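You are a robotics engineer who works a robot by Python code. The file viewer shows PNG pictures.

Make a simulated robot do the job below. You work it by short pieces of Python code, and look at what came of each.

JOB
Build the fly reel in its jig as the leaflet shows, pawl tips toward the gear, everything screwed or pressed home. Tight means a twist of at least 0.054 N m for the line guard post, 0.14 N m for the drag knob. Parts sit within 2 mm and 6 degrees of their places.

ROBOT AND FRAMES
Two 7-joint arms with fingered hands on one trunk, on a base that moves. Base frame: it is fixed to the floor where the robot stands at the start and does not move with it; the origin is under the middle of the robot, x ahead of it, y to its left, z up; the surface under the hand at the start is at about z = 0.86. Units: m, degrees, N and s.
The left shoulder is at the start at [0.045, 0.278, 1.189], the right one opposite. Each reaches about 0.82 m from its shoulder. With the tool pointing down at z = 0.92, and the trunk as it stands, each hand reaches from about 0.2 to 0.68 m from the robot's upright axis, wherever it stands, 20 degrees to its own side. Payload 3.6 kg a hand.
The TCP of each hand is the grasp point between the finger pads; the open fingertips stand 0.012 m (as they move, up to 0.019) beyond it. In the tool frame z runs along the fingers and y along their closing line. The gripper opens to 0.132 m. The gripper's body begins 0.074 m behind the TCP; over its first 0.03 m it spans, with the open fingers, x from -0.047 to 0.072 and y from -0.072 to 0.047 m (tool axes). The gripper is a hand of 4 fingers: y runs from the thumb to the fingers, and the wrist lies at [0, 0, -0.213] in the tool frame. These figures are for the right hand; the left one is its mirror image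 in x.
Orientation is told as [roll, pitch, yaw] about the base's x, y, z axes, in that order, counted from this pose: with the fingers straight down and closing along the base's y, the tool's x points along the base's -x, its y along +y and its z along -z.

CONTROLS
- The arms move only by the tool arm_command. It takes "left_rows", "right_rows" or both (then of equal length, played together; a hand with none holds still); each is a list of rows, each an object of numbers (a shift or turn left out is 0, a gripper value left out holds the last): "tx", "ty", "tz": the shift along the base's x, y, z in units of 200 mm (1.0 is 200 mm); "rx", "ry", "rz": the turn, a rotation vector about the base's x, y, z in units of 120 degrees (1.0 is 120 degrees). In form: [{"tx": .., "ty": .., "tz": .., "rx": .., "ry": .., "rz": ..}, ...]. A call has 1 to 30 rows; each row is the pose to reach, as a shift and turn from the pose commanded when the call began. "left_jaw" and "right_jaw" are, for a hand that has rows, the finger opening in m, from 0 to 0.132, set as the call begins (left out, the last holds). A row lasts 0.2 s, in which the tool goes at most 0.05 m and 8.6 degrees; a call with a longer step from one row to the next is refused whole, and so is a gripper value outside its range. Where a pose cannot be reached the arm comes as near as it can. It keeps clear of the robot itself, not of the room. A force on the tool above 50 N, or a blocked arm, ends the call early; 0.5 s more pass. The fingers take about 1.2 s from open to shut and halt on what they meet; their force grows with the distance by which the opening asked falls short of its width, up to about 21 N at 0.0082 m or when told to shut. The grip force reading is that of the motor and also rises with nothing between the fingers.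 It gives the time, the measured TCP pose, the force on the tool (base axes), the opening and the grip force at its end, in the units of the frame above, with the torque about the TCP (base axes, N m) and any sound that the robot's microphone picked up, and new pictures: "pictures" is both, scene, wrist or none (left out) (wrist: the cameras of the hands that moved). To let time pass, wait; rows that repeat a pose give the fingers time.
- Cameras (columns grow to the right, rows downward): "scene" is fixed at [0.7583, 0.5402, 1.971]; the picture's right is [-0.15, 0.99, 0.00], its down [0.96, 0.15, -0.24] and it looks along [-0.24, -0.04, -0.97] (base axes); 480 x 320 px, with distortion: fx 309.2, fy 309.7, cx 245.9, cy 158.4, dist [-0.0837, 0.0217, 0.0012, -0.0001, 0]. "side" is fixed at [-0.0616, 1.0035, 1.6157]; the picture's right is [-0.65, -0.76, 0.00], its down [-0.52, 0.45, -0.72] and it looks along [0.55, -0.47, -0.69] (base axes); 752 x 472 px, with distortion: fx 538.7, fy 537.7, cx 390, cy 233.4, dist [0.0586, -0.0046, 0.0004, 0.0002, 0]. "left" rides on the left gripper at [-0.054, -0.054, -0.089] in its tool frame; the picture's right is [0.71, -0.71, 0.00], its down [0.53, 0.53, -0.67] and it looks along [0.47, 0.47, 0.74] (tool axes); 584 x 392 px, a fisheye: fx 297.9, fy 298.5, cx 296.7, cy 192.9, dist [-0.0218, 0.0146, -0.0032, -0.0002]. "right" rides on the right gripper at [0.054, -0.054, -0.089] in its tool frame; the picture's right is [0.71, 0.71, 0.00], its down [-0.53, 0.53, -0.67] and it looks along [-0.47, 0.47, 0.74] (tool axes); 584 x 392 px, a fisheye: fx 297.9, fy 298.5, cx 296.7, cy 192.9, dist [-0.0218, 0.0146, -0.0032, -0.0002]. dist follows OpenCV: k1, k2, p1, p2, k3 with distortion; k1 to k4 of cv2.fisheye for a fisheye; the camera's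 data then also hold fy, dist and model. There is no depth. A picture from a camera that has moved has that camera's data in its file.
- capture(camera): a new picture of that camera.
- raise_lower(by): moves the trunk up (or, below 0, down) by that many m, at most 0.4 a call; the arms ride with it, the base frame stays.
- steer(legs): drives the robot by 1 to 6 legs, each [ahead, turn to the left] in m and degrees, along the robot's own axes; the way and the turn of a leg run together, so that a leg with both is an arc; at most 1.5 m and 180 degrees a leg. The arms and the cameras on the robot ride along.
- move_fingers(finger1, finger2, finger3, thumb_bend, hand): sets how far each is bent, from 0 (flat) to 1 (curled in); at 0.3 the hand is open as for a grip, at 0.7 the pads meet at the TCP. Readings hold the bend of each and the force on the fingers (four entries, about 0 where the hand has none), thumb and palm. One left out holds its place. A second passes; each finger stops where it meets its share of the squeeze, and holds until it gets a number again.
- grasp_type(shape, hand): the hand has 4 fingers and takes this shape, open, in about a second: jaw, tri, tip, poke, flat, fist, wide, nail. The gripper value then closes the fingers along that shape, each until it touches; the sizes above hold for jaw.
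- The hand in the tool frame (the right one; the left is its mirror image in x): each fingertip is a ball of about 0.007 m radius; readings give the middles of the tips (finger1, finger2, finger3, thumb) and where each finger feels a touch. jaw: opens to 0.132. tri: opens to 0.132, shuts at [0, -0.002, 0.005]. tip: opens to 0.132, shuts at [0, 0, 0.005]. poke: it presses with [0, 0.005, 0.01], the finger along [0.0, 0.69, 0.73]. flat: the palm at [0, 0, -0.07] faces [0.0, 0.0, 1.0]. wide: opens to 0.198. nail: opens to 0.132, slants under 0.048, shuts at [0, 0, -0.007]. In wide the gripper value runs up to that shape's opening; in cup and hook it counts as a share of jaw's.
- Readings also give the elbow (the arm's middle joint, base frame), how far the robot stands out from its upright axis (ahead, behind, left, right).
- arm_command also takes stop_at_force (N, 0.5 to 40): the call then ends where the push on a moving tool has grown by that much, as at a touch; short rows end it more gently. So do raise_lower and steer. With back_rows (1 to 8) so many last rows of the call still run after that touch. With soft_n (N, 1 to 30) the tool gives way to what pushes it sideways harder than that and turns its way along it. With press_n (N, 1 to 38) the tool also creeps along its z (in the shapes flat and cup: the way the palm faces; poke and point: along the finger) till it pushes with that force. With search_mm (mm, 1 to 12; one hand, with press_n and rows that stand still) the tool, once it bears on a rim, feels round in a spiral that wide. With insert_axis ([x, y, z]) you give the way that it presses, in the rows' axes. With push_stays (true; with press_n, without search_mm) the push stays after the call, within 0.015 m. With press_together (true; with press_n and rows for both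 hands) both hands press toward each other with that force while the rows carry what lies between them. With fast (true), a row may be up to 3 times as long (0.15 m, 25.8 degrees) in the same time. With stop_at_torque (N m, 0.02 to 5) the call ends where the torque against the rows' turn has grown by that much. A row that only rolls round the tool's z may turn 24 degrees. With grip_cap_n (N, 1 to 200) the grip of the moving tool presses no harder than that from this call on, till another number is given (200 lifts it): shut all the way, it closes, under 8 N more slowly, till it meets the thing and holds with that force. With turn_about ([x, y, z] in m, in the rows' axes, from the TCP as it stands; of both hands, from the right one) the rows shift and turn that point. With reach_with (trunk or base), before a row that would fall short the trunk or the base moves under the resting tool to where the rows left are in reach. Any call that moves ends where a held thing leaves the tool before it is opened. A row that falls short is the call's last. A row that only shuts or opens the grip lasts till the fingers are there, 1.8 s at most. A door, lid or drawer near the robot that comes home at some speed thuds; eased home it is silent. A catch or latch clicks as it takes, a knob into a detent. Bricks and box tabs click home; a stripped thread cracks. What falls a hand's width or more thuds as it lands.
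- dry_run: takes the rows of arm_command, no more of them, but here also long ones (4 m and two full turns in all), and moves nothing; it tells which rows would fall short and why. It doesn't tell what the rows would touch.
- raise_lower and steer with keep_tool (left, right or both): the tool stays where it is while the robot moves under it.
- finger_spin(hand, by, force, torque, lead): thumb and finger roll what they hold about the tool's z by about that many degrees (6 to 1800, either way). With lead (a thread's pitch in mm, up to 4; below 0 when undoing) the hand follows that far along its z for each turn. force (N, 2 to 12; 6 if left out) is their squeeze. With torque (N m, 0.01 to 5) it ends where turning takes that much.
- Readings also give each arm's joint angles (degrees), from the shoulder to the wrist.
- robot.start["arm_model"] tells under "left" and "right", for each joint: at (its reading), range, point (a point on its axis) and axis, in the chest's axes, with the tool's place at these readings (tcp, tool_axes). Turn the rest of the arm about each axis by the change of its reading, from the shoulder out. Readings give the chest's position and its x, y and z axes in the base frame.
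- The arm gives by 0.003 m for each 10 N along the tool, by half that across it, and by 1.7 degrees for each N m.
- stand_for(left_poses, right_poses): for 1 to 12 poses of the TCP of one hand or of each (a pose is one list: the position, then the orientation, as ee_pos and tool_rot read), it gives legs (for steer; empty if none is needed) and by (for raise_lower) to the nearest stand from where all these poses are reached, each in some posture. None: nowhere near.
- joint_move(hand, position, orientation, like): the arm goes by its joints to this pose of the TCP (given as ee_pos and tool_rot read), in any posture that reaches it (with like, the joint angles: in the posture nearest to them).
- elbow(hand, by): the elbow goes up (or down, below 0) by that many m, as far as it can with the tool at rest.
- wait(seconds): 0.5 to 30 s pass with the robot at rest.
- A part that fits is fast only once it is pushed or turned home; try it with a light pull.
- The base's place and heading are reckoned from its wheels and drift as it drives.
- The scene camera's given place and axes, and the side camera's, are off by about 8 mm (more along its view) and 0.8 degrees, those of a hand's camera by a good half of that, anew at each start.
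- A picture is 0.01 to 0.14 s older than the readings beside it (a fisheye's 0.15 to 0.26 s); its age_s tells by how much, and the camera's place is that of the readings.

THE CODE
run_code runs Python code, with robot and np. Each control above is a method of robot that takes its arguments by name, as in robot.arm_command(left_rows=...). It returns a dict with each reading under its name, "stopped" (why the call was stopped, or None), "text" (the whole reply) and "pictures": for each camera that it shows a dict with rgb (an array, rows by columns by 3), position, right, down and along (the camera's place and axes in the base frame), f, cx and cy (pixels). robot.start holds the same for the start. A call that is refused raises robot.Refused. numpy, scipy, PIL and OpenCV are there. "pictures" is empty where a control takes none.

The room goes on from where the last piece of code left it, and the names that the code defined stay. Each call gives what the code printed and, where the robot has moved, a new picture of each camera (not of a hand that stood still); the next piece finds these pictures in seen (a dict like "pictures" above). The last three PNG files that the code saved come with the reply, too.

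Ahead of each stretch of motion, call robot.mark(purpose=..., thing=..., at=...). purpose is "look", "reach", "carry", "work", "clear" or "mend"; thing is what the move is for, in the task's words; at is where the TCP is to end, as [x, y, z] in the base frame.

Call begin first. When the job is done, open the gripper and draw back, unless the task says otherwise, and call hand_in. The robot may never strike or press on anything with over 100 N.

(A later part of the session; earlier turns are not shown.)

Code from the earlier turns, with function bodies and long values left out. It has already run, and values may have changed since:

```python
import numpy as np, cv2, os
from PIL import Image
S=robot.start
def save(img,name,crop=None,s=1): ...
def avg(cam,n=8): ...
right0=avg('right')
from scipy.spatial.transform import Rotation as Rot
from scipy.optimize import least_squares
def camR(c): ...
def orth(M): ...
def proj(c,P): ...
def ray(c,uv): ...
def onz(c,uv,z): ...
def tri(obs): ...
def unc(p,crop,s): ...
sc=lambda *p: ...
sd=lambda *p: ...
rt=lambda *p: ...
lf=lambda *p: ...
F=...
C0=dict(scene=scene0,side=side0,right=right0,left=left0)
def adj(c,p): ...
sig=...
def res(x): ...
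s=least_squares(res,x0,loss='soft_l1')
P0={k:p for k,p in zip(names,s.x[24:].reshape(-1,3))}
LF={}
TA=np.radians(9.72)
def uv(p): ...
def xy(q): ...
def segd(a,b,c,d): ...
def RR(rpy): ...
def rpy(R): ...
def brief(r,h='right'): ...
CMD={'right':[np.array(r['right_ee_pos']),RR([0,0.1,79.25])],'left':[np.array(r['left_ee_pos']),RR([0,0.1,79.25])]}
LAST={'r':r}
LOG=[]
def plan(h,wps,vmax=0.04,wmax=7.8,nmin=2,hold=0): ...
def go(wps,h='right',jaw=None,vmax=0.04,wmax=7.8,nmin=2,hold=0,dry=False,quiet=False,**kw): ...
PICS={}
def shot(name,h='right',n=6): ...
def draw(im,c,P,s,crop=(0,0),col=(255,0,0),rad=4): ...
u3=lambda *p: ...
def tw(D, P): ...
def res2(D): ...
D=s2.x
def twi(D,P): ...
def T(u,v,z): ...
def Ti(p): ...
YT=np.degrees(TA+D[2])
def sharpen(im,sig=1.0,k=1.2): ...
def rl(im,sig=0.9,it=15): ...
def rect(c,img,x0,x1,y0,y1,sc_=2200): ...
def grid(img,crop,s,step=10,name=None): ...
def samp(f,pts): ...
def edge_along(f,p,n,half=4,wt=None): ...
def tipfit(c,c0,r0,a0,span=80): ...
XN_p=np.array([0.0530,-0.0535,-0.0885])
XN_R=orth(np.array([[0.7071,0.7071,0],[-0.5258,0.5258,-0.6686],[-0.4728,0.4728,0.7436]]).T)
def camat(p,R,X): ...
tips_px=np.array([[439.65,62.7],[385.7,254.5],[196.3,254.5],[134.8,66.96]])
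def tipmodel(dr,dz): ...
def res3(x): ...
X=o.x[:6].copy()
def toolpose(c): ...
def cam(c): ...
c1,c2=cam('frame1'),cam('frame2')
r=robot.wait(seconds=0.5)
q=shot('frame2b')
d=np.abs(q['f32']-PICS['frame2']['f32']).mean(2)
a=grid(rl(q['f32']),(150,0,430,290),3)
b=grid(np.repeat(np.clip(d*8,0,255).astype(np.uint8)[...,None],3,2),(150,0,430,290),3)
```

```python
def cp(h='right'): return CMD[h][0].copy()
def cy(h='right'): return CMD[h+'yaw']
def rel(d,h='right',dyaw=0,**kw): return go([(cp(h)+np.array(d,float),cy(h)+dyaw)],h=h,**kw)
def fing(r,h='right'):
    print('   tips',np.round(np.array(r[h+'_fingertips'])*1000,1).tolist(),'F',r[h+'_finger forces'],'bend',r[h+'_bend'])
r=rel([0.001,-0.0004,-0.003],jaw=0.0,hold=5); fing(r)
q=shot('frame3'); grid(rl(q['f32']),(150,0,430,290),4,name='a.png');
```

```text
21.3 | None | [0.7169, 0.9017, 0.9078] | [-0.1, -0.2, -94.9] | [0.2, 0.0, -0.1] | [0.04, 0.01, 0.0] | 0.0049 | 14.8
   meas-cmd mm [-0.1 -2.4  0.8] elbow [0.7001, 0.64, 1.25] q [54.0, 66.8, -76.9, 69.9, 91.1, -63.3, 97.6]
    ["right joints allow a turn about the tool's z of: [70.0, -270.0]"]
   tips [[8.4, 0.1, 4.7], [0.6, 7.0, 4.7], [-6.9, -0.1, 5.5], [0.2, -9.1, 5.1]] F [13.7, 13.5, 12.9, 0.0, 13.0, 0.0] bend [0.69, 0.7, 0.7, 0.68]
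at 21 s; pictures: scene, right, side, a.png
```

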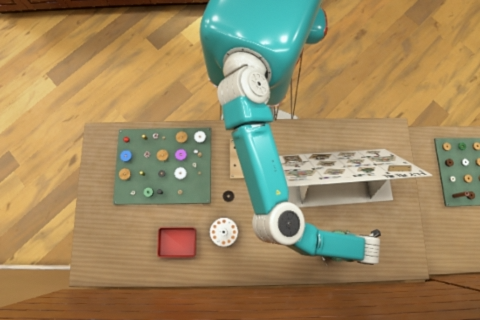

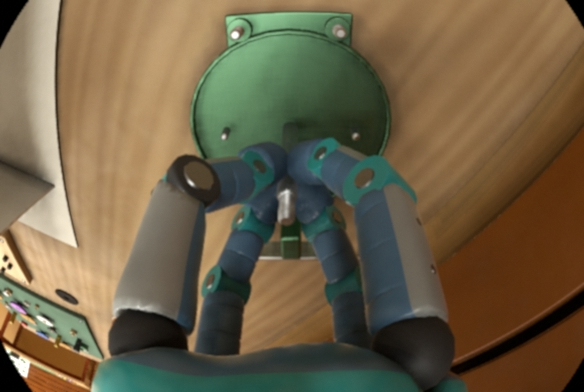

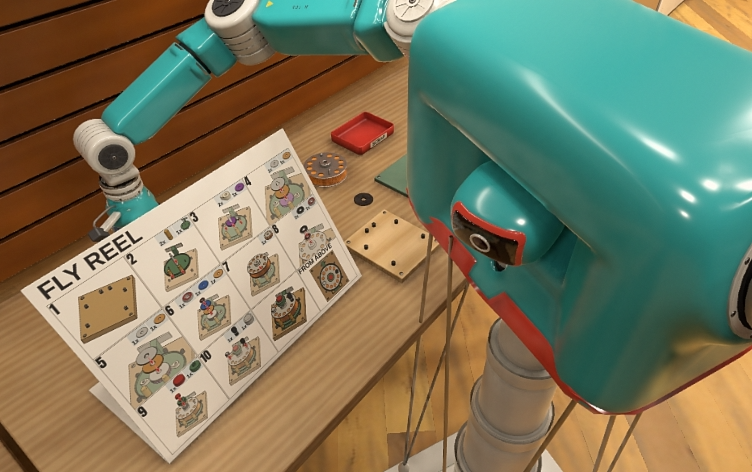

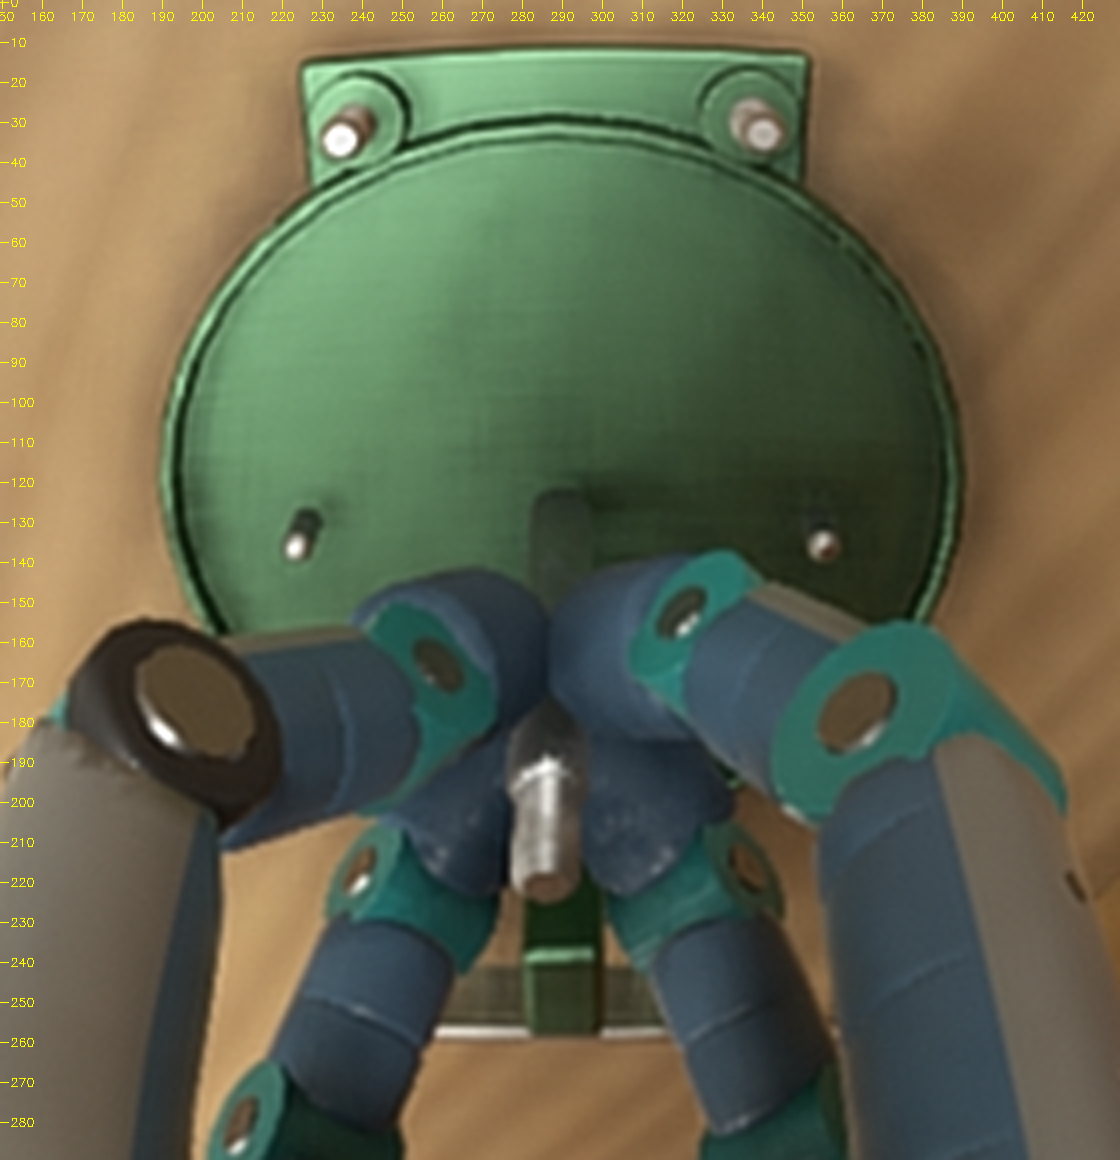

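```python
robot.mark(purpose='carry',thing='reel frame',at=T(0.148,0.63,0.92).tolist())
p=cp()
W=[(p+[0,0,0.035],cy()),(T(0.47,0.86,0.985),-80),(T(0.45,0.68,0.995),-45),(T(0.39,0.60,0.995),-45+YT)]
d=go(W,dry=True,vmax=0.035)
r=go(W,vmax=0.035); fing(r)
```

```text
13 every row is in reach
right fingertips at the last pose, as now bent (base frame): [[0.709, 0.565, 0.991], [0.72, 0.567, 0.991], [0.722, 0.557, 0.991], [0.711, 0.553, 0.991]]
24.4 | None | [0.7152, 0.5607, 0.9977] | [0.1, -0.1, -31.6] | [0.0, 0.3, -0.8] | [-0.01, 0.01, 0.01] | 0.0047 | 21.0
   meas-cmd mm [-0.3 -1.2  2.7] elbow [0.6825, 0.4071, 1.4545] q [35.4, 127.2, -91.8, 129.2, 91.0, -31.9, 30.0]
    ["right joints allow a turn about the tool's z of: [140.0, -200.0]"]
   tips [[8.4, 0.1, 4.7], [0.6, 7.0, 4.7], [-6.9, -0.1, 5.5], [0.5, -8.7, 4.3]] F [18.8, 18.8, 18.0, 0.1, 19.2, 0.0] bend [0.7, 0.7, 0.7, 0.68]
at 24 s; pictures: scene, right, side
```

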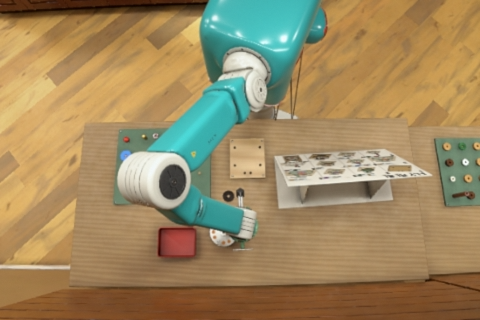

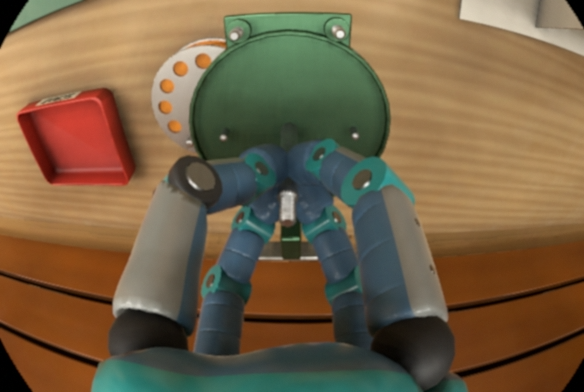

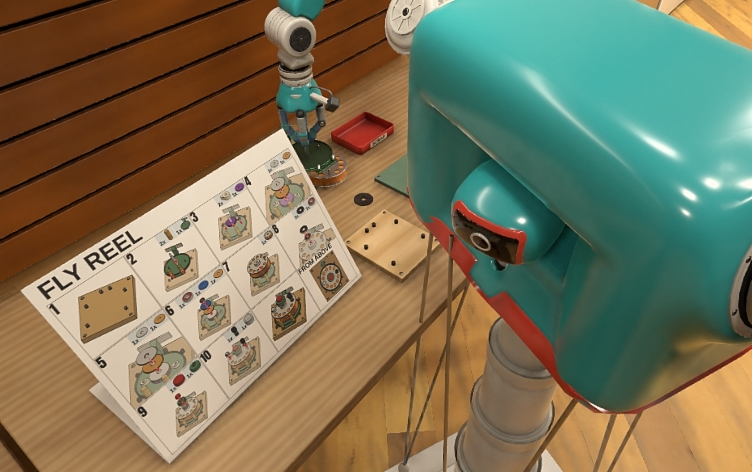

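```python
r=robot.steer(legs=[[0,-59.0]],keep_tool='right'); LAST['r']=r; print(r['text'])
```

```text
time: 33.8
left_ee_pos: [0.3832, 1.0231, 1.3161]
left_tool_rot: [-0.1, 0.2, 18.3]
left_contact_force: [0.4, -0.3, 0.6]
left_ft_torque: [0.0, -0.01, 0.03]
left_finger_gap: 0.1321
left_finger_force: 0.1
left_shape: jaw
left_bend: [0.3, 0.3, 0.3, 0.3]
left_finger forces: [0.0, 0.0, 0.0, 0.1, 0.0, 0.1]
left_fingertips: [[-0.0733, -0.0007, 0.0046], [0.0005, 0.0725, 0.0056], [0.0723, 0.0004, 0.005], [-0.0005, -0.0729, 0.0058]]
left_joint angles: [85.3, 79.9, -47.1, 105.4, -67.3, 114.8, -38.0]
left_elbow: [0.1547, 1.1417, 1.4022]
right_ee_pos: [0.7204, 0.5438, 0.9982]
right_tool_rot: [0.0, -0.4, -33.5]
right_contact_force: [0.5, 0.2, -2.6]
right_ft_torque: [-0.01, 0.02, 0.02]
right_finger_gap: 0.0051
right_finger_force: 21.2
right_shape: jaw
right_bend: [0.7, 0.7, 0.7, 0.68]
right_finger forces: [19.2, 19.8, 19.1, 0.1, 20.7, 0.0]
right_fingertips: [[0.0084, 0.0001, 0.0047], [0.0006, 0.007, 0.0047], [-0.0057, 0.0001, 0.0038], [0.0005, -0.0087, 0.0043]]
right_touch: [[0.0052, -0.0007, 0.0052], [0.0003, 0.0032, 0.0039], [-0.0023, 0.0002, 0.0042], [0.0002, -0.0039, 0.0042]]
right_joint angles: [72.7, 40.0, -74.0, 70.5, 83.8, -80.7, 6.3]
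right_elbow: [0.5611, 0.3018, 1.2624]
trunk travel left (down, up): [-0.574, 0.102]
robot x, y, heading: [0.1286, 0.5715, 18.4]
stands out: [0.603, 0.256, 0.6, 0.461]
chest position: [0.1291, 0.5761, 1.2965]
chest axes: [[0.9487, 0.316, -0.0037], [-0.316, 0.9488, -0.0003], [0.0034, 0.0015, 1.0]]
at 34 s; pictures: scene, right, left, side
```

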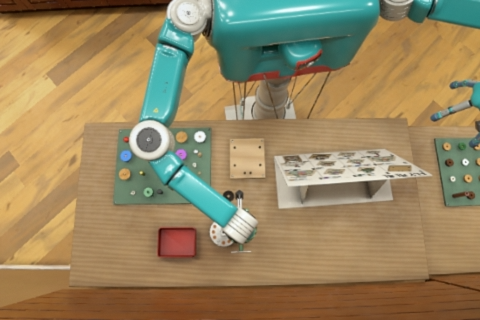

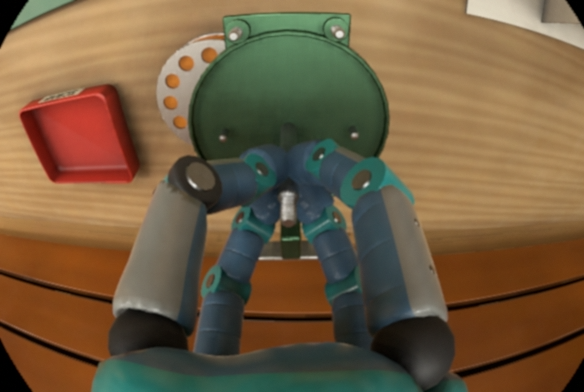

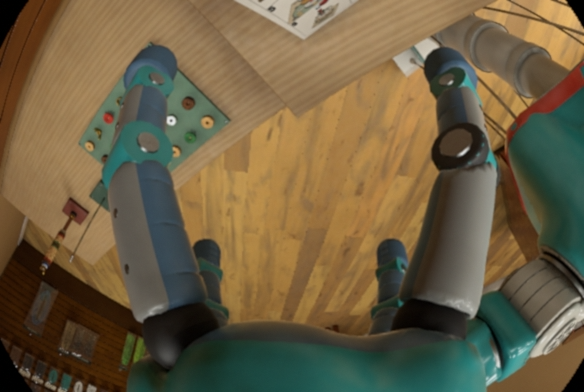

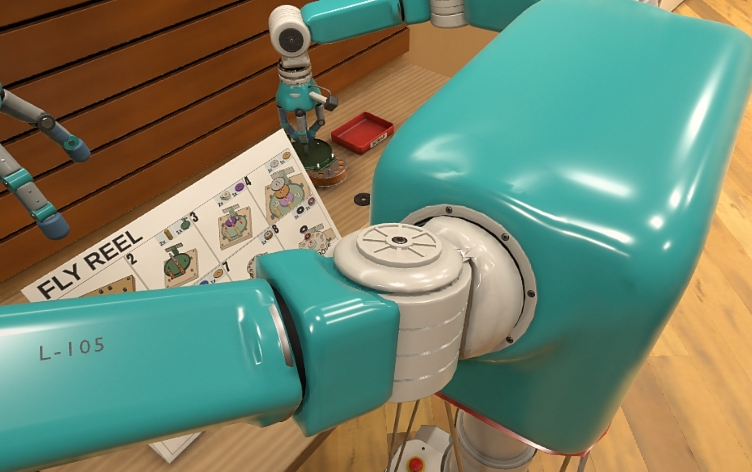

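```python
prev=LOG[-1][3]; 
# true tool pose is nearly unchanged: refine with picture shift of the tray and the stand corner
pa=np.array(prev['right_ee_pos']); Ra=RR(prev['right_tool_rot']); pb=np.array(r['right_ee_pos']); Rb=RR(r['right_tool_rot'])
ca,cb=camat(pa,Ra,X),camat(pb,Rb,X)
pairs=[((110,89),(115,85),0.878),((133,182),(137,180),0.878),((47,183),(51,182),0.878),((461,20),(467,13),0.86),((181,68),(186,63),0.89)]
Wp=[twi(D,onz(ca,a,z))[0] for a,b,z in pairs]; Np=[onz(cb,b,z) for a,b,z in pairs]
o=least_squares(lambda d:(tw(d,Wp)-np.array(Np))[:,:2].ravel()*1000,D); print(o.x,np.degrees(o.x[2]),o.fun)
D=o.x; YT=np.degrees(TA+D[2]); print('YT',YT,'robot',Ti([0.1286,0.5715,0]),'tool',Ti(pb))
cl=camat(np.zeros(3),np.eye(3),X)
print('left cam check',proj(seen['left'],tw(D,LF['leafBL'][0])),proj(seen['left'],T(0,1.2577,0.858)))
CMD['right']=[pb.copy(),RR([0,0,r['right_tool_rot'][2]])]; CMD['right'][1]=RR([0,-0.2,r['right_tool_rot'][2]]); CMD['rightyaw']=r['right_tool_rot'][2]
CMD['left']=[np.array(r['left_ee_pos']),RR([0,0.1,18.3])]; CMD['leftyaw']=18.3
go([(T(0.25,0.615,0.985),-45+YT),(T(0.148,0.63,0.955),-45+YT)],dry=True);
```

```text
[-0.0154 -0.0034  0.0485] 2.777066560691746 [ 0.4863 -0.8467 -0.85    1.1574 -0.1269  0.009   0.6321 -0.468  -0.1415  0.1484]
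YT 12.497066560691747 robot [-0.1783  0.75    0.    ] tool [0.3935 0.5949 0.9982]
left cam check [[307.3844  38.5062]] [[302.9827 116.5638]]
8 every row is in reach
right fingertips at the last pose, as now bent (base frame): [[0.467, 0.529, 0.949], [0.477, 0.53, 0.949], [0.479, 0.521, 0.95], [0.469, 0.518, 0.95]]
at 34 s; pictures: scene, side
```

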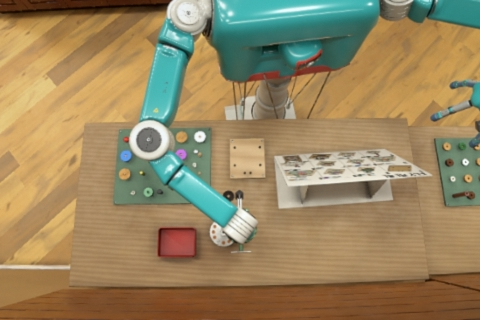

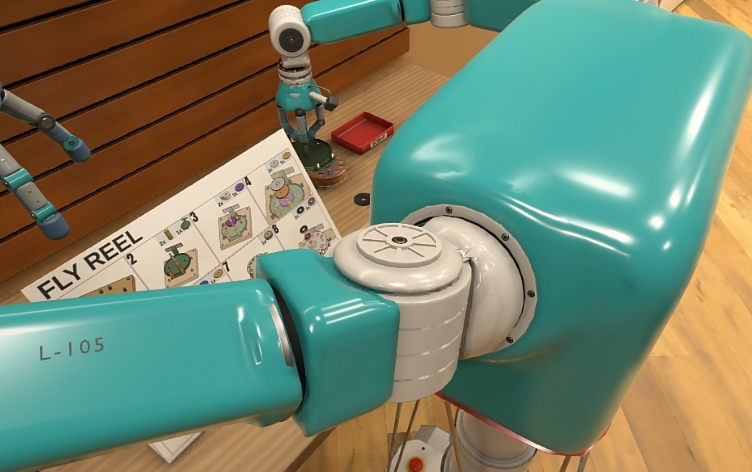

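```python
robot.mark(purpose='carry',thing='reel frame',at=T(0.148,0.63,0.918).tolist())
r=go([(T(0.25,0.615,0.985),-45+YT),(T(0.148,0.63,0.955),-45+YT)],hold=2,vmax=0.035)
q=shot('jig1'); c=cam(q)
a=cv2.resize(rl(q['f32']),None,fx=3,fy=3,interpolation=cv2.INTER_CUBIC)
draw(a,c,tw(D,[P0[k] for k in P0]),3); Image.fromarray(a[:900]).save('a.png')
```

```text
36.5 | None | [0.4739, 0.5237, 0.9526] | [0.1, -0.2, -32.7] | [0.0, -0.7, -1.4] | [-0.02, 0.02, -0.01] | 0.0052 | 21.4
   meas-cmd mm [ 0.8 -1.3 -2.4] elbow [0.544, 0.2495, 1.2177] q [60.8, 46.3, -80.4, 124.5, 65.3, -82.7, 52.2]
    ["right joints allow a turn about the tool's z of: [140.0, -240.0]"]
at 36 s; pictures: scene, right, side, a.png
```

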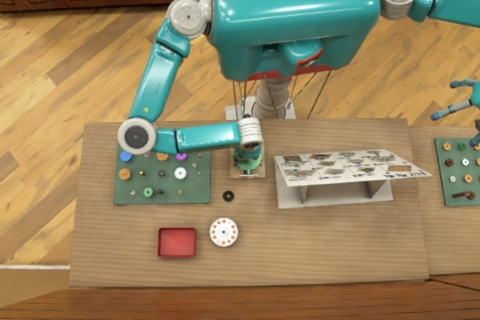

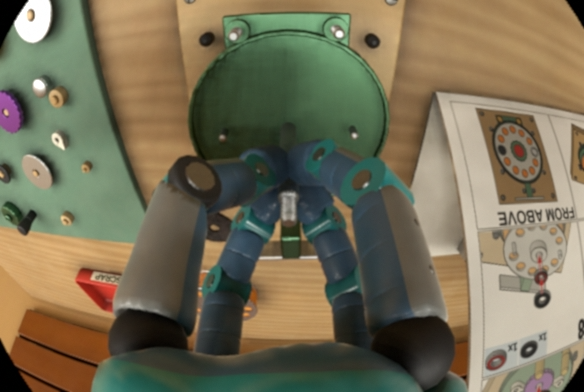

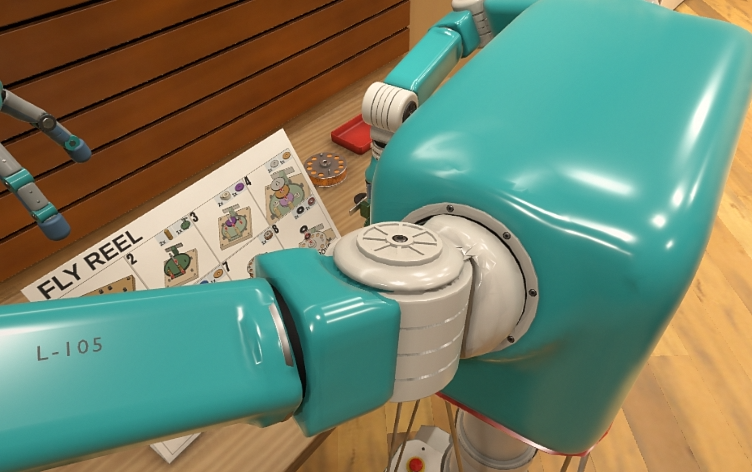

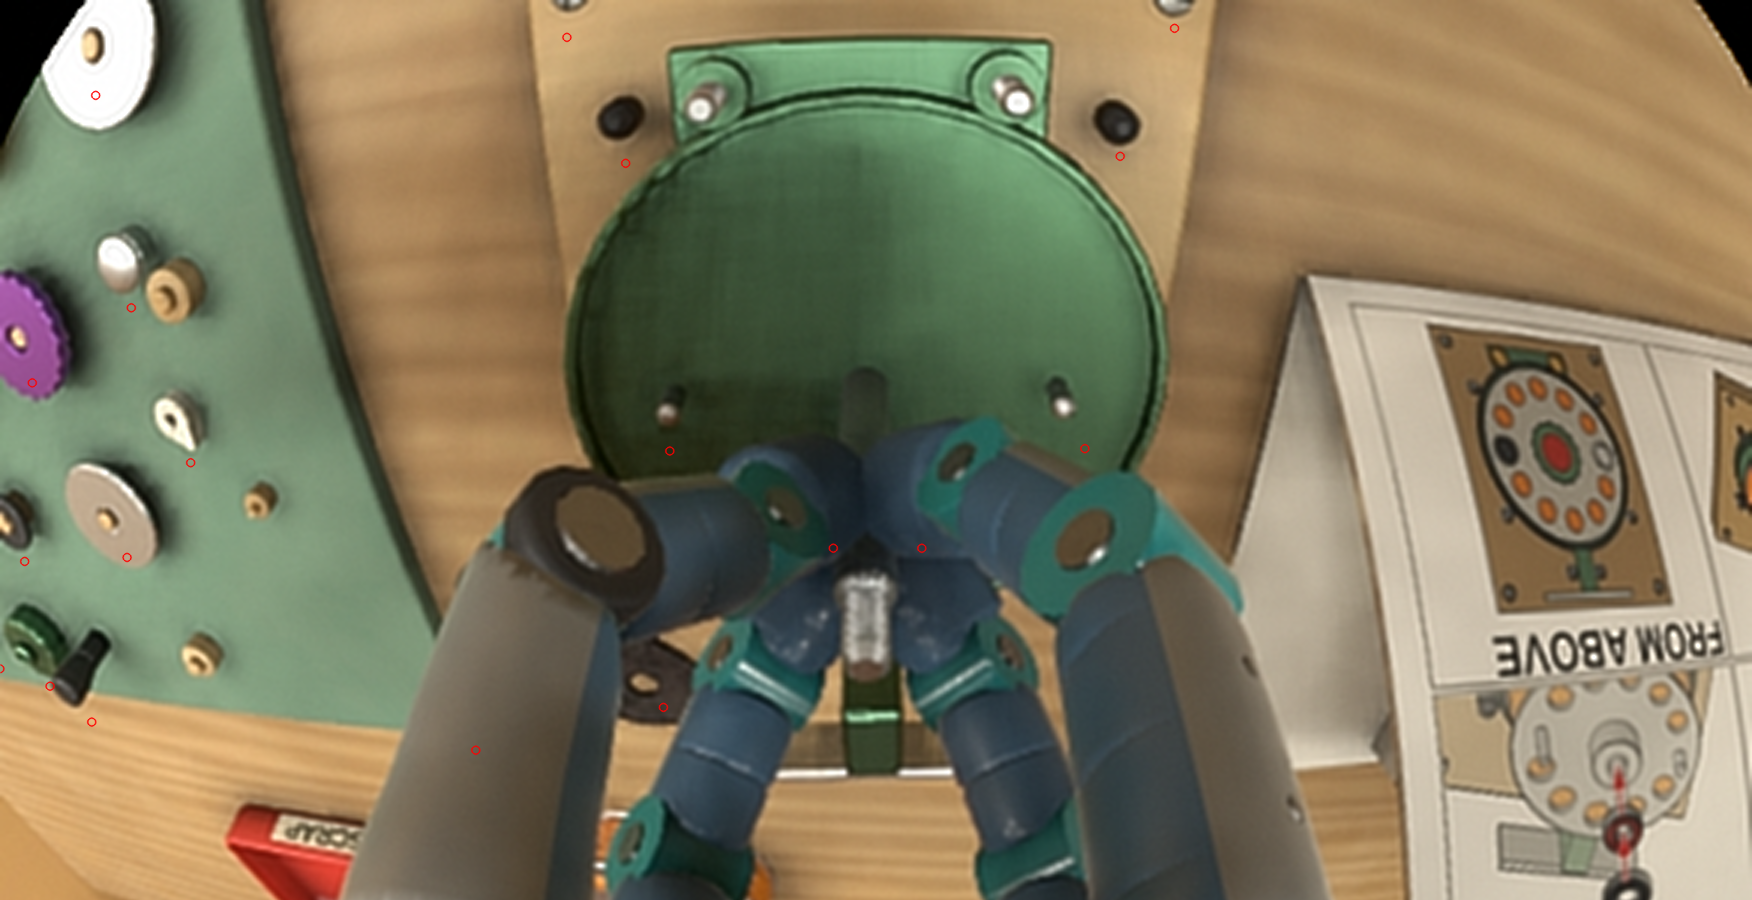

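```python
q=PICS['jig1']; dq=rl(q['f32'])
Image.fromarray(np.hstack([grid(dq,(170,0,290,90),7),grid(dq,(300,0,420,90),7)])).save('a.png')
grid(dq,(0,0,130,250),6,name='b.png')
def blob(c,p,rad,dark=True,ch=None):
    f=c['f32'].mean(2) if ch is None else c['f32']@np.array(ch); x,y=p
    for it in range(3):
        yy,xx=np.mgrid[max(0,int(y-rad-1)):int(y+rad+2),max(0,int(x-rad-1)):int(x+rad+2)]
        d=np.hypot(xx-x,yy-y); v=f[yy,xx]; bg=np.median(v[(d>rad-1)&(d<=rad+1)]); m=d<=rad
        w=(bg-v) if dark else (v-bg); top=np.percentile(w[m],92); w=np.clip((w/top-0.3)/0.4,0,1)*m
        x,y=(w*xx).sum()/w.sum(),(w*yy).sum()/w.sum()
    return np.array([x,y]),np.sqrt(w.sum()/np.pi)
print(blob(q,(206.7,38.7),11),blob(q,(372,40.3),11))
for k in ['pinNR','pinNL','pinFR','pinFL','pinS1','pinS2']:
    print(k,[ (cn,np.round(F[k][cn],2),np.round(blob(C0[cn],F[k][cn],{'scene':3,'side':4,'left':6}[cn])[0],2)) for cn in F[k]])
```

```text
(array([207.9807,  39.0592]), np.float32(7.8785033)) (array([371.2898,  40.4695]), np.float32(7.5525885))
pinNR [('scene', array([234.38, 147.12]), array([234.19, 147.1 ])), ('side', array([422.6, 235.2]), array([422.58, 235.86])), ('left', array([219.88,  31.62]), array([219.94,  31.79]))]
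pinNL [('scene', array([259.38, 146.62]), array([259.37, 146.73])), ('side', array([393. , 262.4]), array([393.  , 262.97])), ('left', array([190.38,  84.12]), array([190.37,  84.03]))]
pinFR [('scene', array([234.38, 164.88]), array([234.24, 164.99])), ('side', array([395.8, 220.8]), array([395.64, 221.2 ])), ('left', array([179.62,   9.88]), array([179.51,   9.9 ]))]
pinFL [('scene', array([259.88, 164.62]), array([259.75, 164.46])), ('side', array([365.6, 246.4]), array([365.52, 246.76]))]
pinS1 [('scene', array([244.38, 172.62]), array([244.28, 172.62])), ('side', array([373.4, 224. ]), array([373.46, 224.36])), ('left', array([152.38,  23.12]), array([152.19,  23.22]))]
pinS2 [('scene', array([250.12, 172.62]), array([250.  , 172.61])), ('side', array([366.4, 229.8]), array([366.42, 230.15])), ('left', array([146.62,  35.62]), array([146.55,  35.66]))]
at 36 s; pictures: a.png, b.png
```

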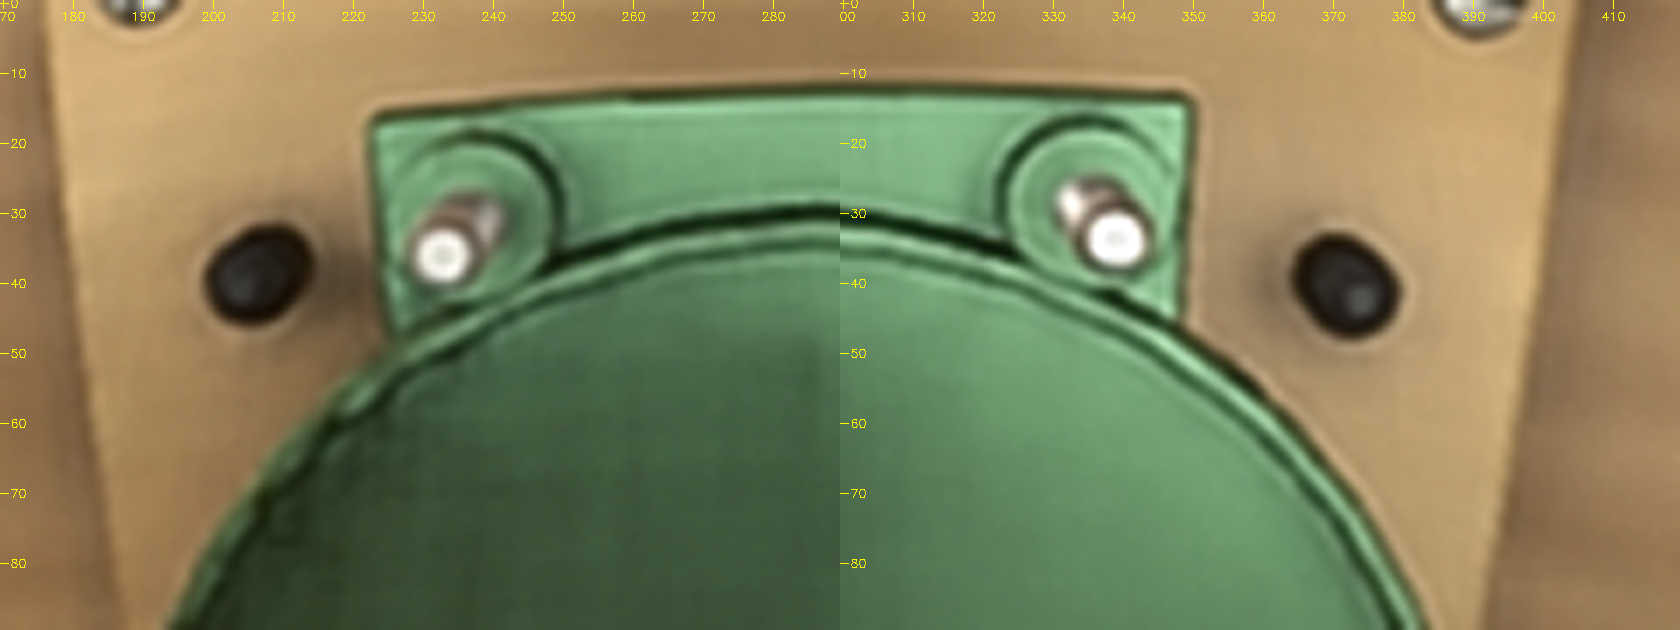

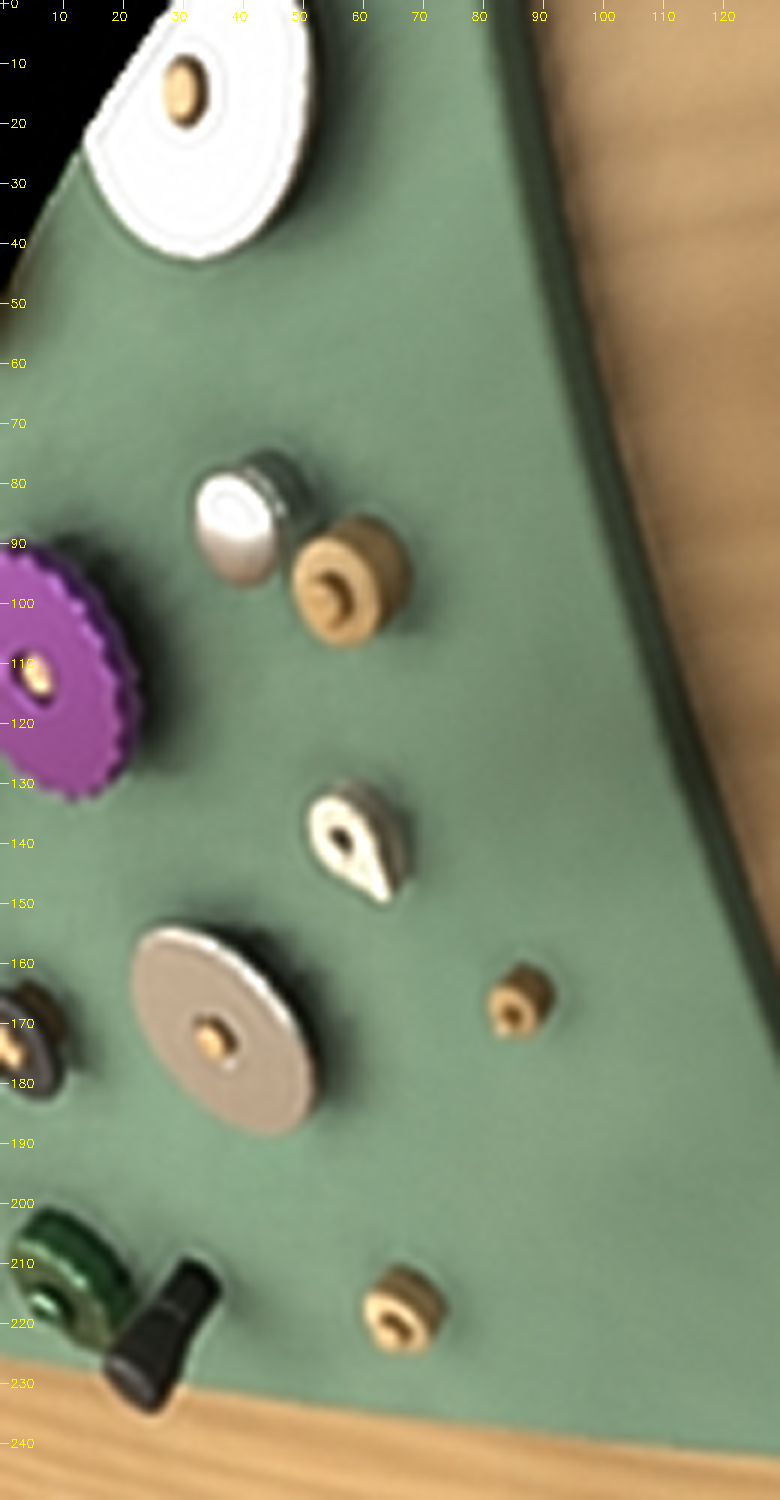

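```python
for k in ['pinNR','pinNL','pinFR','pinFL','pinS1','pinS2']:
    for cn in F[k]: F[k][cn]=0.5*(F[k][cn]+blob(C0[cn],F[k][cn],{'scene':3,'side':4,'left':6}[cn])[0])
OBS={'jig1':{'pinNR':(206.6,38.9),'pinNL':(371.9,40.3),'steelA':(30,14.8),'gear':(5.3,112),'weight':(39,87.3),'pawlA':(56.5,139.3),'steelB':(35,172.8),'knob':(7.5,217),'handle':(22.5,229),'blackw':(214.3,227),'jscrNL':(391,-0.7)}}
Xprior=X.copy(); MAP={k:tw(D,P0[k])[0] for k in P0}
FIXH={}   # known heights
def BA(verbose=True):
    global X,D,YT,MAP
    pn=[p for p in OBS]; ks=list(dict.fromkeys(list(F)+[k for p in pn for k in OBS[p]]))
    for k in ks:
        if k not in MAP:
            ob=[(cam(p),np.array(OBS[p][k])) for p in pn if k in OBS[p]]; MAP[k]=onz(ob[0][0],ob[0][1],0.875)
    tp={p:toolpose(PICS[p]) for p in pn}
    Rs=RR(S['right_tool_rot']); Rc=orth(camR(right0))@XN_R.T; ps=(np.array(S['right_ee_pos'])+right0['position']-Rc@XN_p)/2; Rs=orth(Rs+Rc)
    fixed=['scene','side','left']; n0=6+2+3+18+6
    def unpack(x): return x[:6],x[6:8],x[8:11],x[11:29].reshape(3,6),x[29:35],x[n0:n0+6*len(pn)].reshape(-1,6),x[n0+6*len(pn):].reshape(-1,3)
    sp=np.array([.0006]*3+[.002]*3)
    def res(x):
        Xx,tm,Dd,cf,d0,dp,P=unpack(x); r=[Xx[:3]/0.003,Xx[3:]/0.005,[tm[0]/0.0007,(tm[1]+0.001)/0.001],d0/(sp*2),(dp/sp).ravel()]
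        r.append(((proj(camat(np.zeros(3),np.eye(3),Xx),tipmodel(*tm))-tips_px)/0.7).ravel())
        Pw=twi(Dd,P); cs={c:adj(C0[c],cf[i]) for i,c in enumerate(fixed)}; r+= [cf[i]/sig[c] for i,c in enumerate(fixed)]
        cs['right']=camat(ps+d0[:3],Rot.from_rotvec(d0[3:]).as_matrix()@Rs,Xx)
        for c in cs:
            kk=[k for k in F if c in F[k]]; r.append(((proj(cs[c],Pw[[ks.index(k) for k in kk]])-np.array([F[k][c] for k in kk]))/0.4).ravel())
        for i,p in enumerate(pn):
            c=camat(tp[p][0]+dp[i,:3],Rot.from_rotvec(dp[i,3:]).as_matrix()@tp[p][1],Xx); kk=list(OBS[p])
            r.append(((proj(c,P[[ks.index(k) for k in kk]])-np.array([OBS[p][k] for k in kk]))/0.4).ravel())
        for pre in ('mats','pin','cork','steel','jscr','stud','pp'):
            zz=P[[i for i,k in enumerate(ks) if k.startswith(pre)],2]
            if len(zz)>1: r.append((zz-zz.mean())/0.0002)
        r.append((P[:,2]-np.array([FIXH.get(k,(0.88,0.05))[0] for k in ks]))/np.array([FIXH.get(k,(0.88,0.05))[1] for k in ks]))
        return np.concatenate(r)
    x0=np.r_[X,0,-0.001,D,BA.cf,np.zeros(6+6*len(pn)),np.concatenate([MAP[k] for k in ks])]
    o=least_squares(res,x0,loss='soft_l1',x_scale=0.001,max_nfev=40)
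    X,tm,D,cf,d0,dp,P=unpack(o.x); BA.cf=cf.ravel(); YT=np.degrees(TA+D[2]); MAP.update(dict(zip(ks,P)))
    for i,p in enumerate(pn): PICS[p]['pose']=(tp[p][0]+dp[i,:3],Rot.from_rotvec(dp[i,3:]).as_matrix()@tp[p][1])
    if verbose:
        print('cost',round(o.cost,1),'X',X,'tm',tm,'D',D)
        for i,p in enumerate(pn):
            c=cam(p); e={k:proj(c,MAP[k])[0]-OBS[p][k] for k in OBS[p]}
            print(p,'dp',np.round(dp[i,:3]*1000,2),np.round(np.degrees(dp[i,3:]),2),'rms',round(float(np.sqrt(np.mean([v@v for v in e.values()]))),2),{k:np.round(v,1).tolist() for k,v in e.items() if v@v>1})
BA.cf=np.r_[s.x[0:6],s.x[6:12],s.x[18:24]]
BA()
for k in ['pinNR','pinNL','pinFR','pinFL','pinS1','pinS2','blackw','steelA','matscrew_NL']: print(k,MAP[k])
def circ(c3,r,angs):
    a=np.radians(angs); return np.asarray(c3)+r*np.c_[np.cos(a),np.sin(a),0*a]
def fitcirc(c,c3,r,angs,free='xyr',half=3,wt=None,it=3,show=None):
    x=np.r_[c3,r].astype(float); idx=['xyzr'.index(k) for k in free]
    for i in range(it):
        p=proj(c,circ(x[:3],x[3],angs)); t=proj(c,circ(x[:3],x[3],np.array(angs)+0.5))-p; t/=np.linalg.norm(t,axis=1)[:,None]
        n=np.c_[t[:,1],-t[:,0]]; n*=np.sign(((p-proj(c,x[:3]))*n).sum(1))[:,None]
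        E=[edge_along(c['f32'],a,b,half if i==0 else max(2,half*0.6),wt) for a,b in zip(p,n)]; e=np.array([k[0] for k in E])
        def f(y):
            z=x.copy(); z[idx]=y; return ((proj(c,circ(z[:3],z[3],angs))-e)*n).sum(1)
        o=least_squares(f,x[idx],loss='cauchy',f_scale=0.3,x_scale=0.001); x[idx]=o.x
    if show is not None: show.append((e,proj(c,circ(x[:3],x[3],np.arange(0,360,4)))))
    return x,np.median(np.abs(o.fun))
def overlay(c,crop,s_,items,name='a.png',deconv=True):
    a=grid(rl(c['f32']) if deconv else c['rgb'],crop,s_)
    for it in items:
        for pts,col in zip(it,[(255,0,0),(0,255,255),(255,0,255)]):
            for p in np.atleast_2d(pts):
                x=(p-crop[:2]+0.5)*s_-0.5; cv2.circle(a,(int(round(x[0]*16)),int(round(x[1]*16))),20,col,-1,cv2.LINE_AA,4)
    if name: Image.fromarray(a).save(name)
    return a
c=cam('jig1'); p,R=PICS['jig1']['pose']; sh=[]
A=np.r_[np.arange(-178,-118,3),np.arange(-72+360,-72+360,3)]
cd=cy()+45  # camera direction
angs=cd+np.r_[np.arange(82,140,2.5),np.arange(-140,-82,2.5)]
for zz in (0.041,0.043,0.045):
    x,e=fitcirc(c,p-[0,0,zz],0.0515,angs,'xyr',half=4,wt=np.array([1,0,0.]),show=sh); print(zz,x,e,x[:2]-p[:2])
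overlay(c,(170,0,410,200),6,sh[1:2]);
```

```text
cost 18.5 X [ 0.004  -0.0011  0.0007 -0.0023 -0.0005  0.0034] tm [ 0.0002 -0.0012] D [-0.021   0.0007  0.0219]
jig1 dp [0.   0.   0.12] [-0.02 -0.03  0.  ] rms 0.15 {}
pinNR [0.4426 0.4704 0.8756]
pinNL [0.4249 0.5607 0.8756]
pinFR [0.5078 0.4828 0.8756]
pinFL [0.4905 0.5734 0.8756]
pinS1 [0.5293 0.523  0.8756]
pinS2 [0.5255 0.5437 0.8756]
blackw [0.6195 0.4795 0.8589]
steelA [0.4242 0.3361 0.8779]
matscrew_NL [0.388  0.3611 0.8676]
0.041 [0.4739 0.5242 0.9125 0.0513] 0.27727390041114 [ 0.0001 -0.0006]
0.043 [0.4751 0.5244 0.9105 0.0521] 0.27794581635193405 [ 0.0013 -0.0005]
0.045 [0.4762 0.5246 0.9085 0.0529] 0.2699932652088658 [ 0.0024 -0.0003]
at 36 s; pictures: a.png
```

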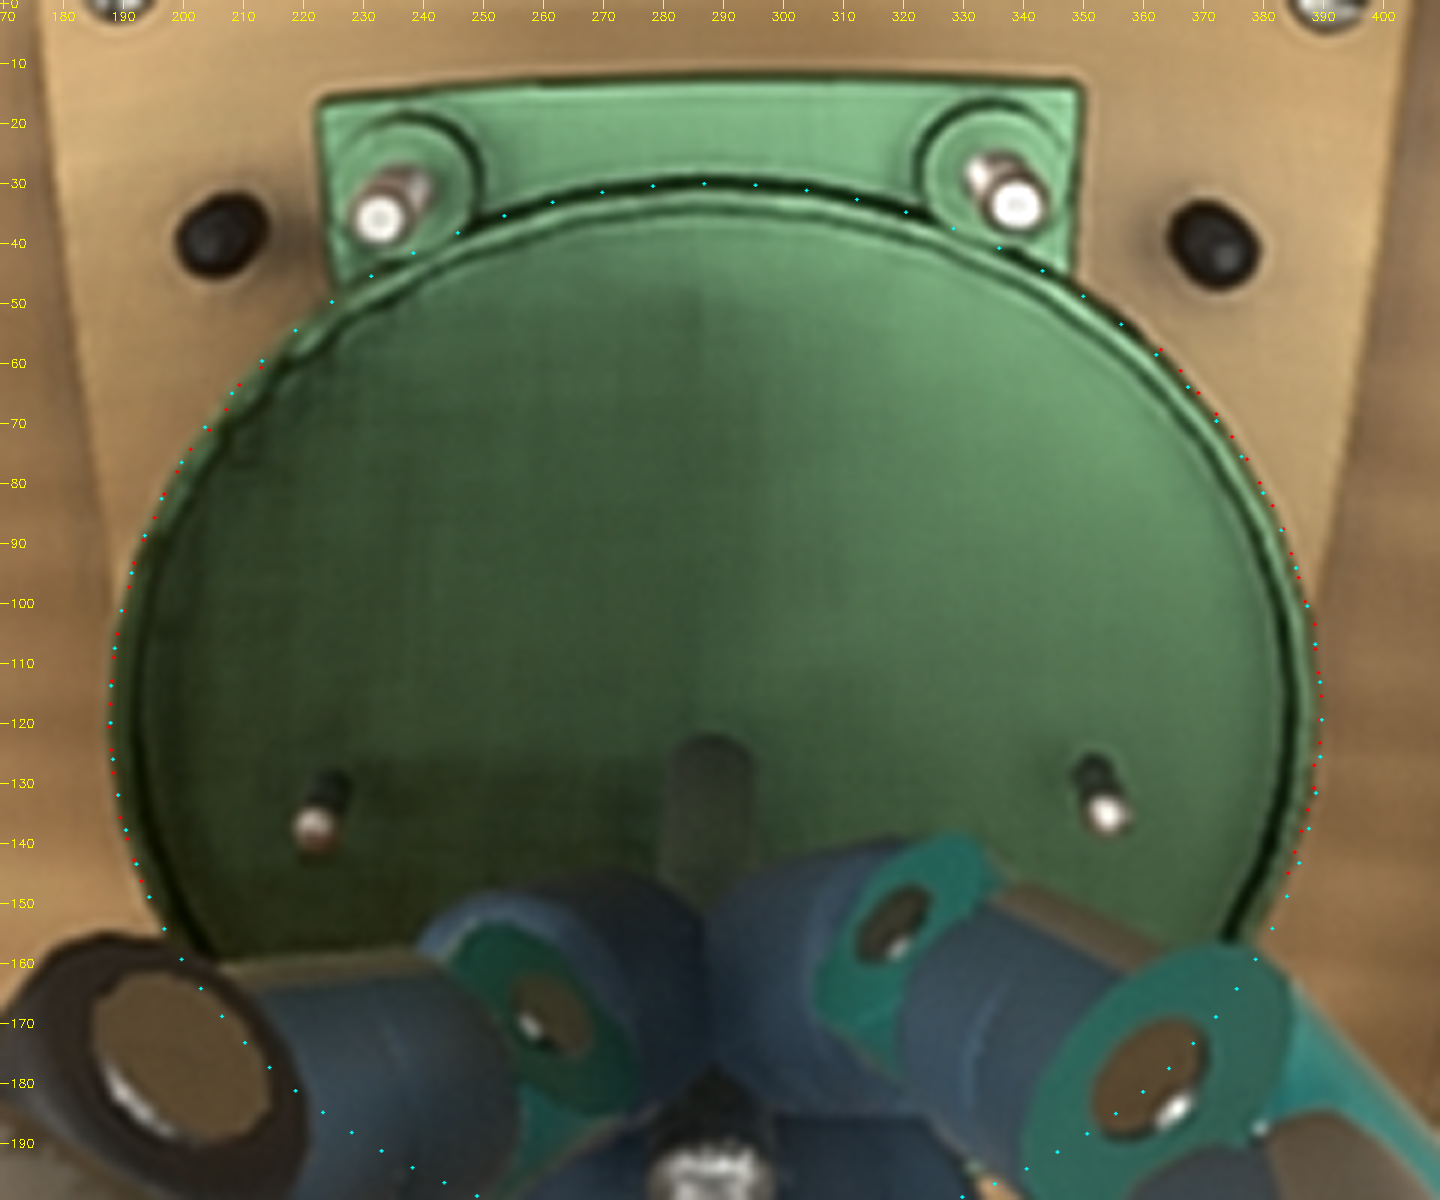

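```python
def ang(a,b): d=np.asarray(b)-np.asarray(a); return np.degrees(np.arctan2(d[1],d[0]))
z=p[2]-0.038
sL,sR,pL,pR=[onz(c,u,z) for u in [(232.7,36),(338.8,33.5),(221.8,137.3),(354,135.3)]]
print('frame yaw',ang(sL,sR)-90,ang(pL,pR)-90,'pp mid',(pL+pR)/2,np.linalg.norm(pL-pR),'stem',ang((0.4745,0.5243),onz(c,(290.7,238.5),p[2]-0.018)))
JC=np.mean([MAP[k] for k in ['pinNR','pinNL','pinFR','pinFL']],0); print(JC,ang(MAP['pinNR'],MAP['pinNL'])-90,ang(JC,(MAP['pinS1']+MAP['pinS2'])/2))
fy=(ang(sL,sR)+ang(pL,pR))/2-90
d=np.r_[JC[:2]-[0.4745,0.5243],0.9345-p[2]]; print(d,11.0-fy)
r=rel(d,dyaw=11.0-fy,hold=2,vmax=0.01)
q=shot('jig2'); grid(rl(q['f32']),(150,0,430,290),5,name='a.png');
```

```text
Traceback (most recent call last):
  File "code25", line 5, in <module>
    print('frame yaw',ang(sL,sR)-90,ang(pL,pR)-90,'pp mid',(pL+pR)/2,np.linalg.norm(pL-pR),'stem',ang((0.4745,0.5243),onz(c,(290.7,238.5),p[2]-0.018)))
                                                                                                  ~~~^^^^^^^^^^^^^^^^^^^^^^^^^^^^^^^^^^^^^^^^^^^^^^^^^
  File "code25", line 2, in ang
    def ang(a,b): d=np.asarray(b)-np.asarray(a); return np.degrees(np.arctan2(d[1],d[0]))
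                    ~~~~~~~~~~~~~^~~~~~~~~~~~~~
ValueError: operands could not be broadcast together with shapes (3,) (2,)
at 36 s; pictures: none, as the robot has not moved
```

```python
def ang(a,b): d=np.asarray(b)[:2]-np.asarray(a)[:2]; return np.degrees(np.arctan2(d[1],d[0]))
print('frame yaw',ang(sL,sR)-90,ang(pL,pR)-90,'pp mid',(pL+pR)/2,np.linalg.norm(pL-pR),'stem',ang((0.4745,0.5243),onz(c,(290.7,238.5),p[2]-0.018)))
JC=np.mean([MAP[k] for k in ['pinNR','pinNL','pinFR','pinFL']],0); print(JC,ang(MAP['pinNR'],MAP['pinNL'])-90,ang(JC,(MAP['pinS1']+MAP['pinS2'])/2))
fy=(ang(sL,sR)+ang(pL,pR))/2-90
d=np.r_[JC[:2]-[0.4745,0.5243],0.9345-p[2]]; print(d,11.0-fy)
assert abs(11-fy)<4
r=rel(d,dyaw=11.0-fy,hold=2,vmax=0.01)
q=shot('jig2'); grid(rl(q['f32']),(150,0,430,290),5,name='a.png');
```

```text
frame yaw 12.798646427555198 12.891975945957839 pp mid [0.4738 0.5239 0.9155] 0.06572640188042411 stem 13.174594792392808
[0.4665 0.5218 0.8756] 11.04899765561619 10.649878829811062
[-0.008  -0.0025 -0.019 ] -1.8453111867565184
38.2 | None | [0.4661, 0.5217, 0.9351] | [0.0, -0.1, -34.1] | [0.3, 0.5, -1.6] | [0.03, 0.03, 0.0] | 0.0051 | 20.2
   meas-cmd mm [ 1.  -0.8 -0.9] elbow [0.5354, 0.253, 1.2064] q [59.2, 45.6, -82.6, 124.2, 62.4, -81.3, 54.5]
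    ["right joints allow a turn about the tool's z of: [140.0, -270.0]"]
at 38 s; pictures: scene, right, side, a.png
```

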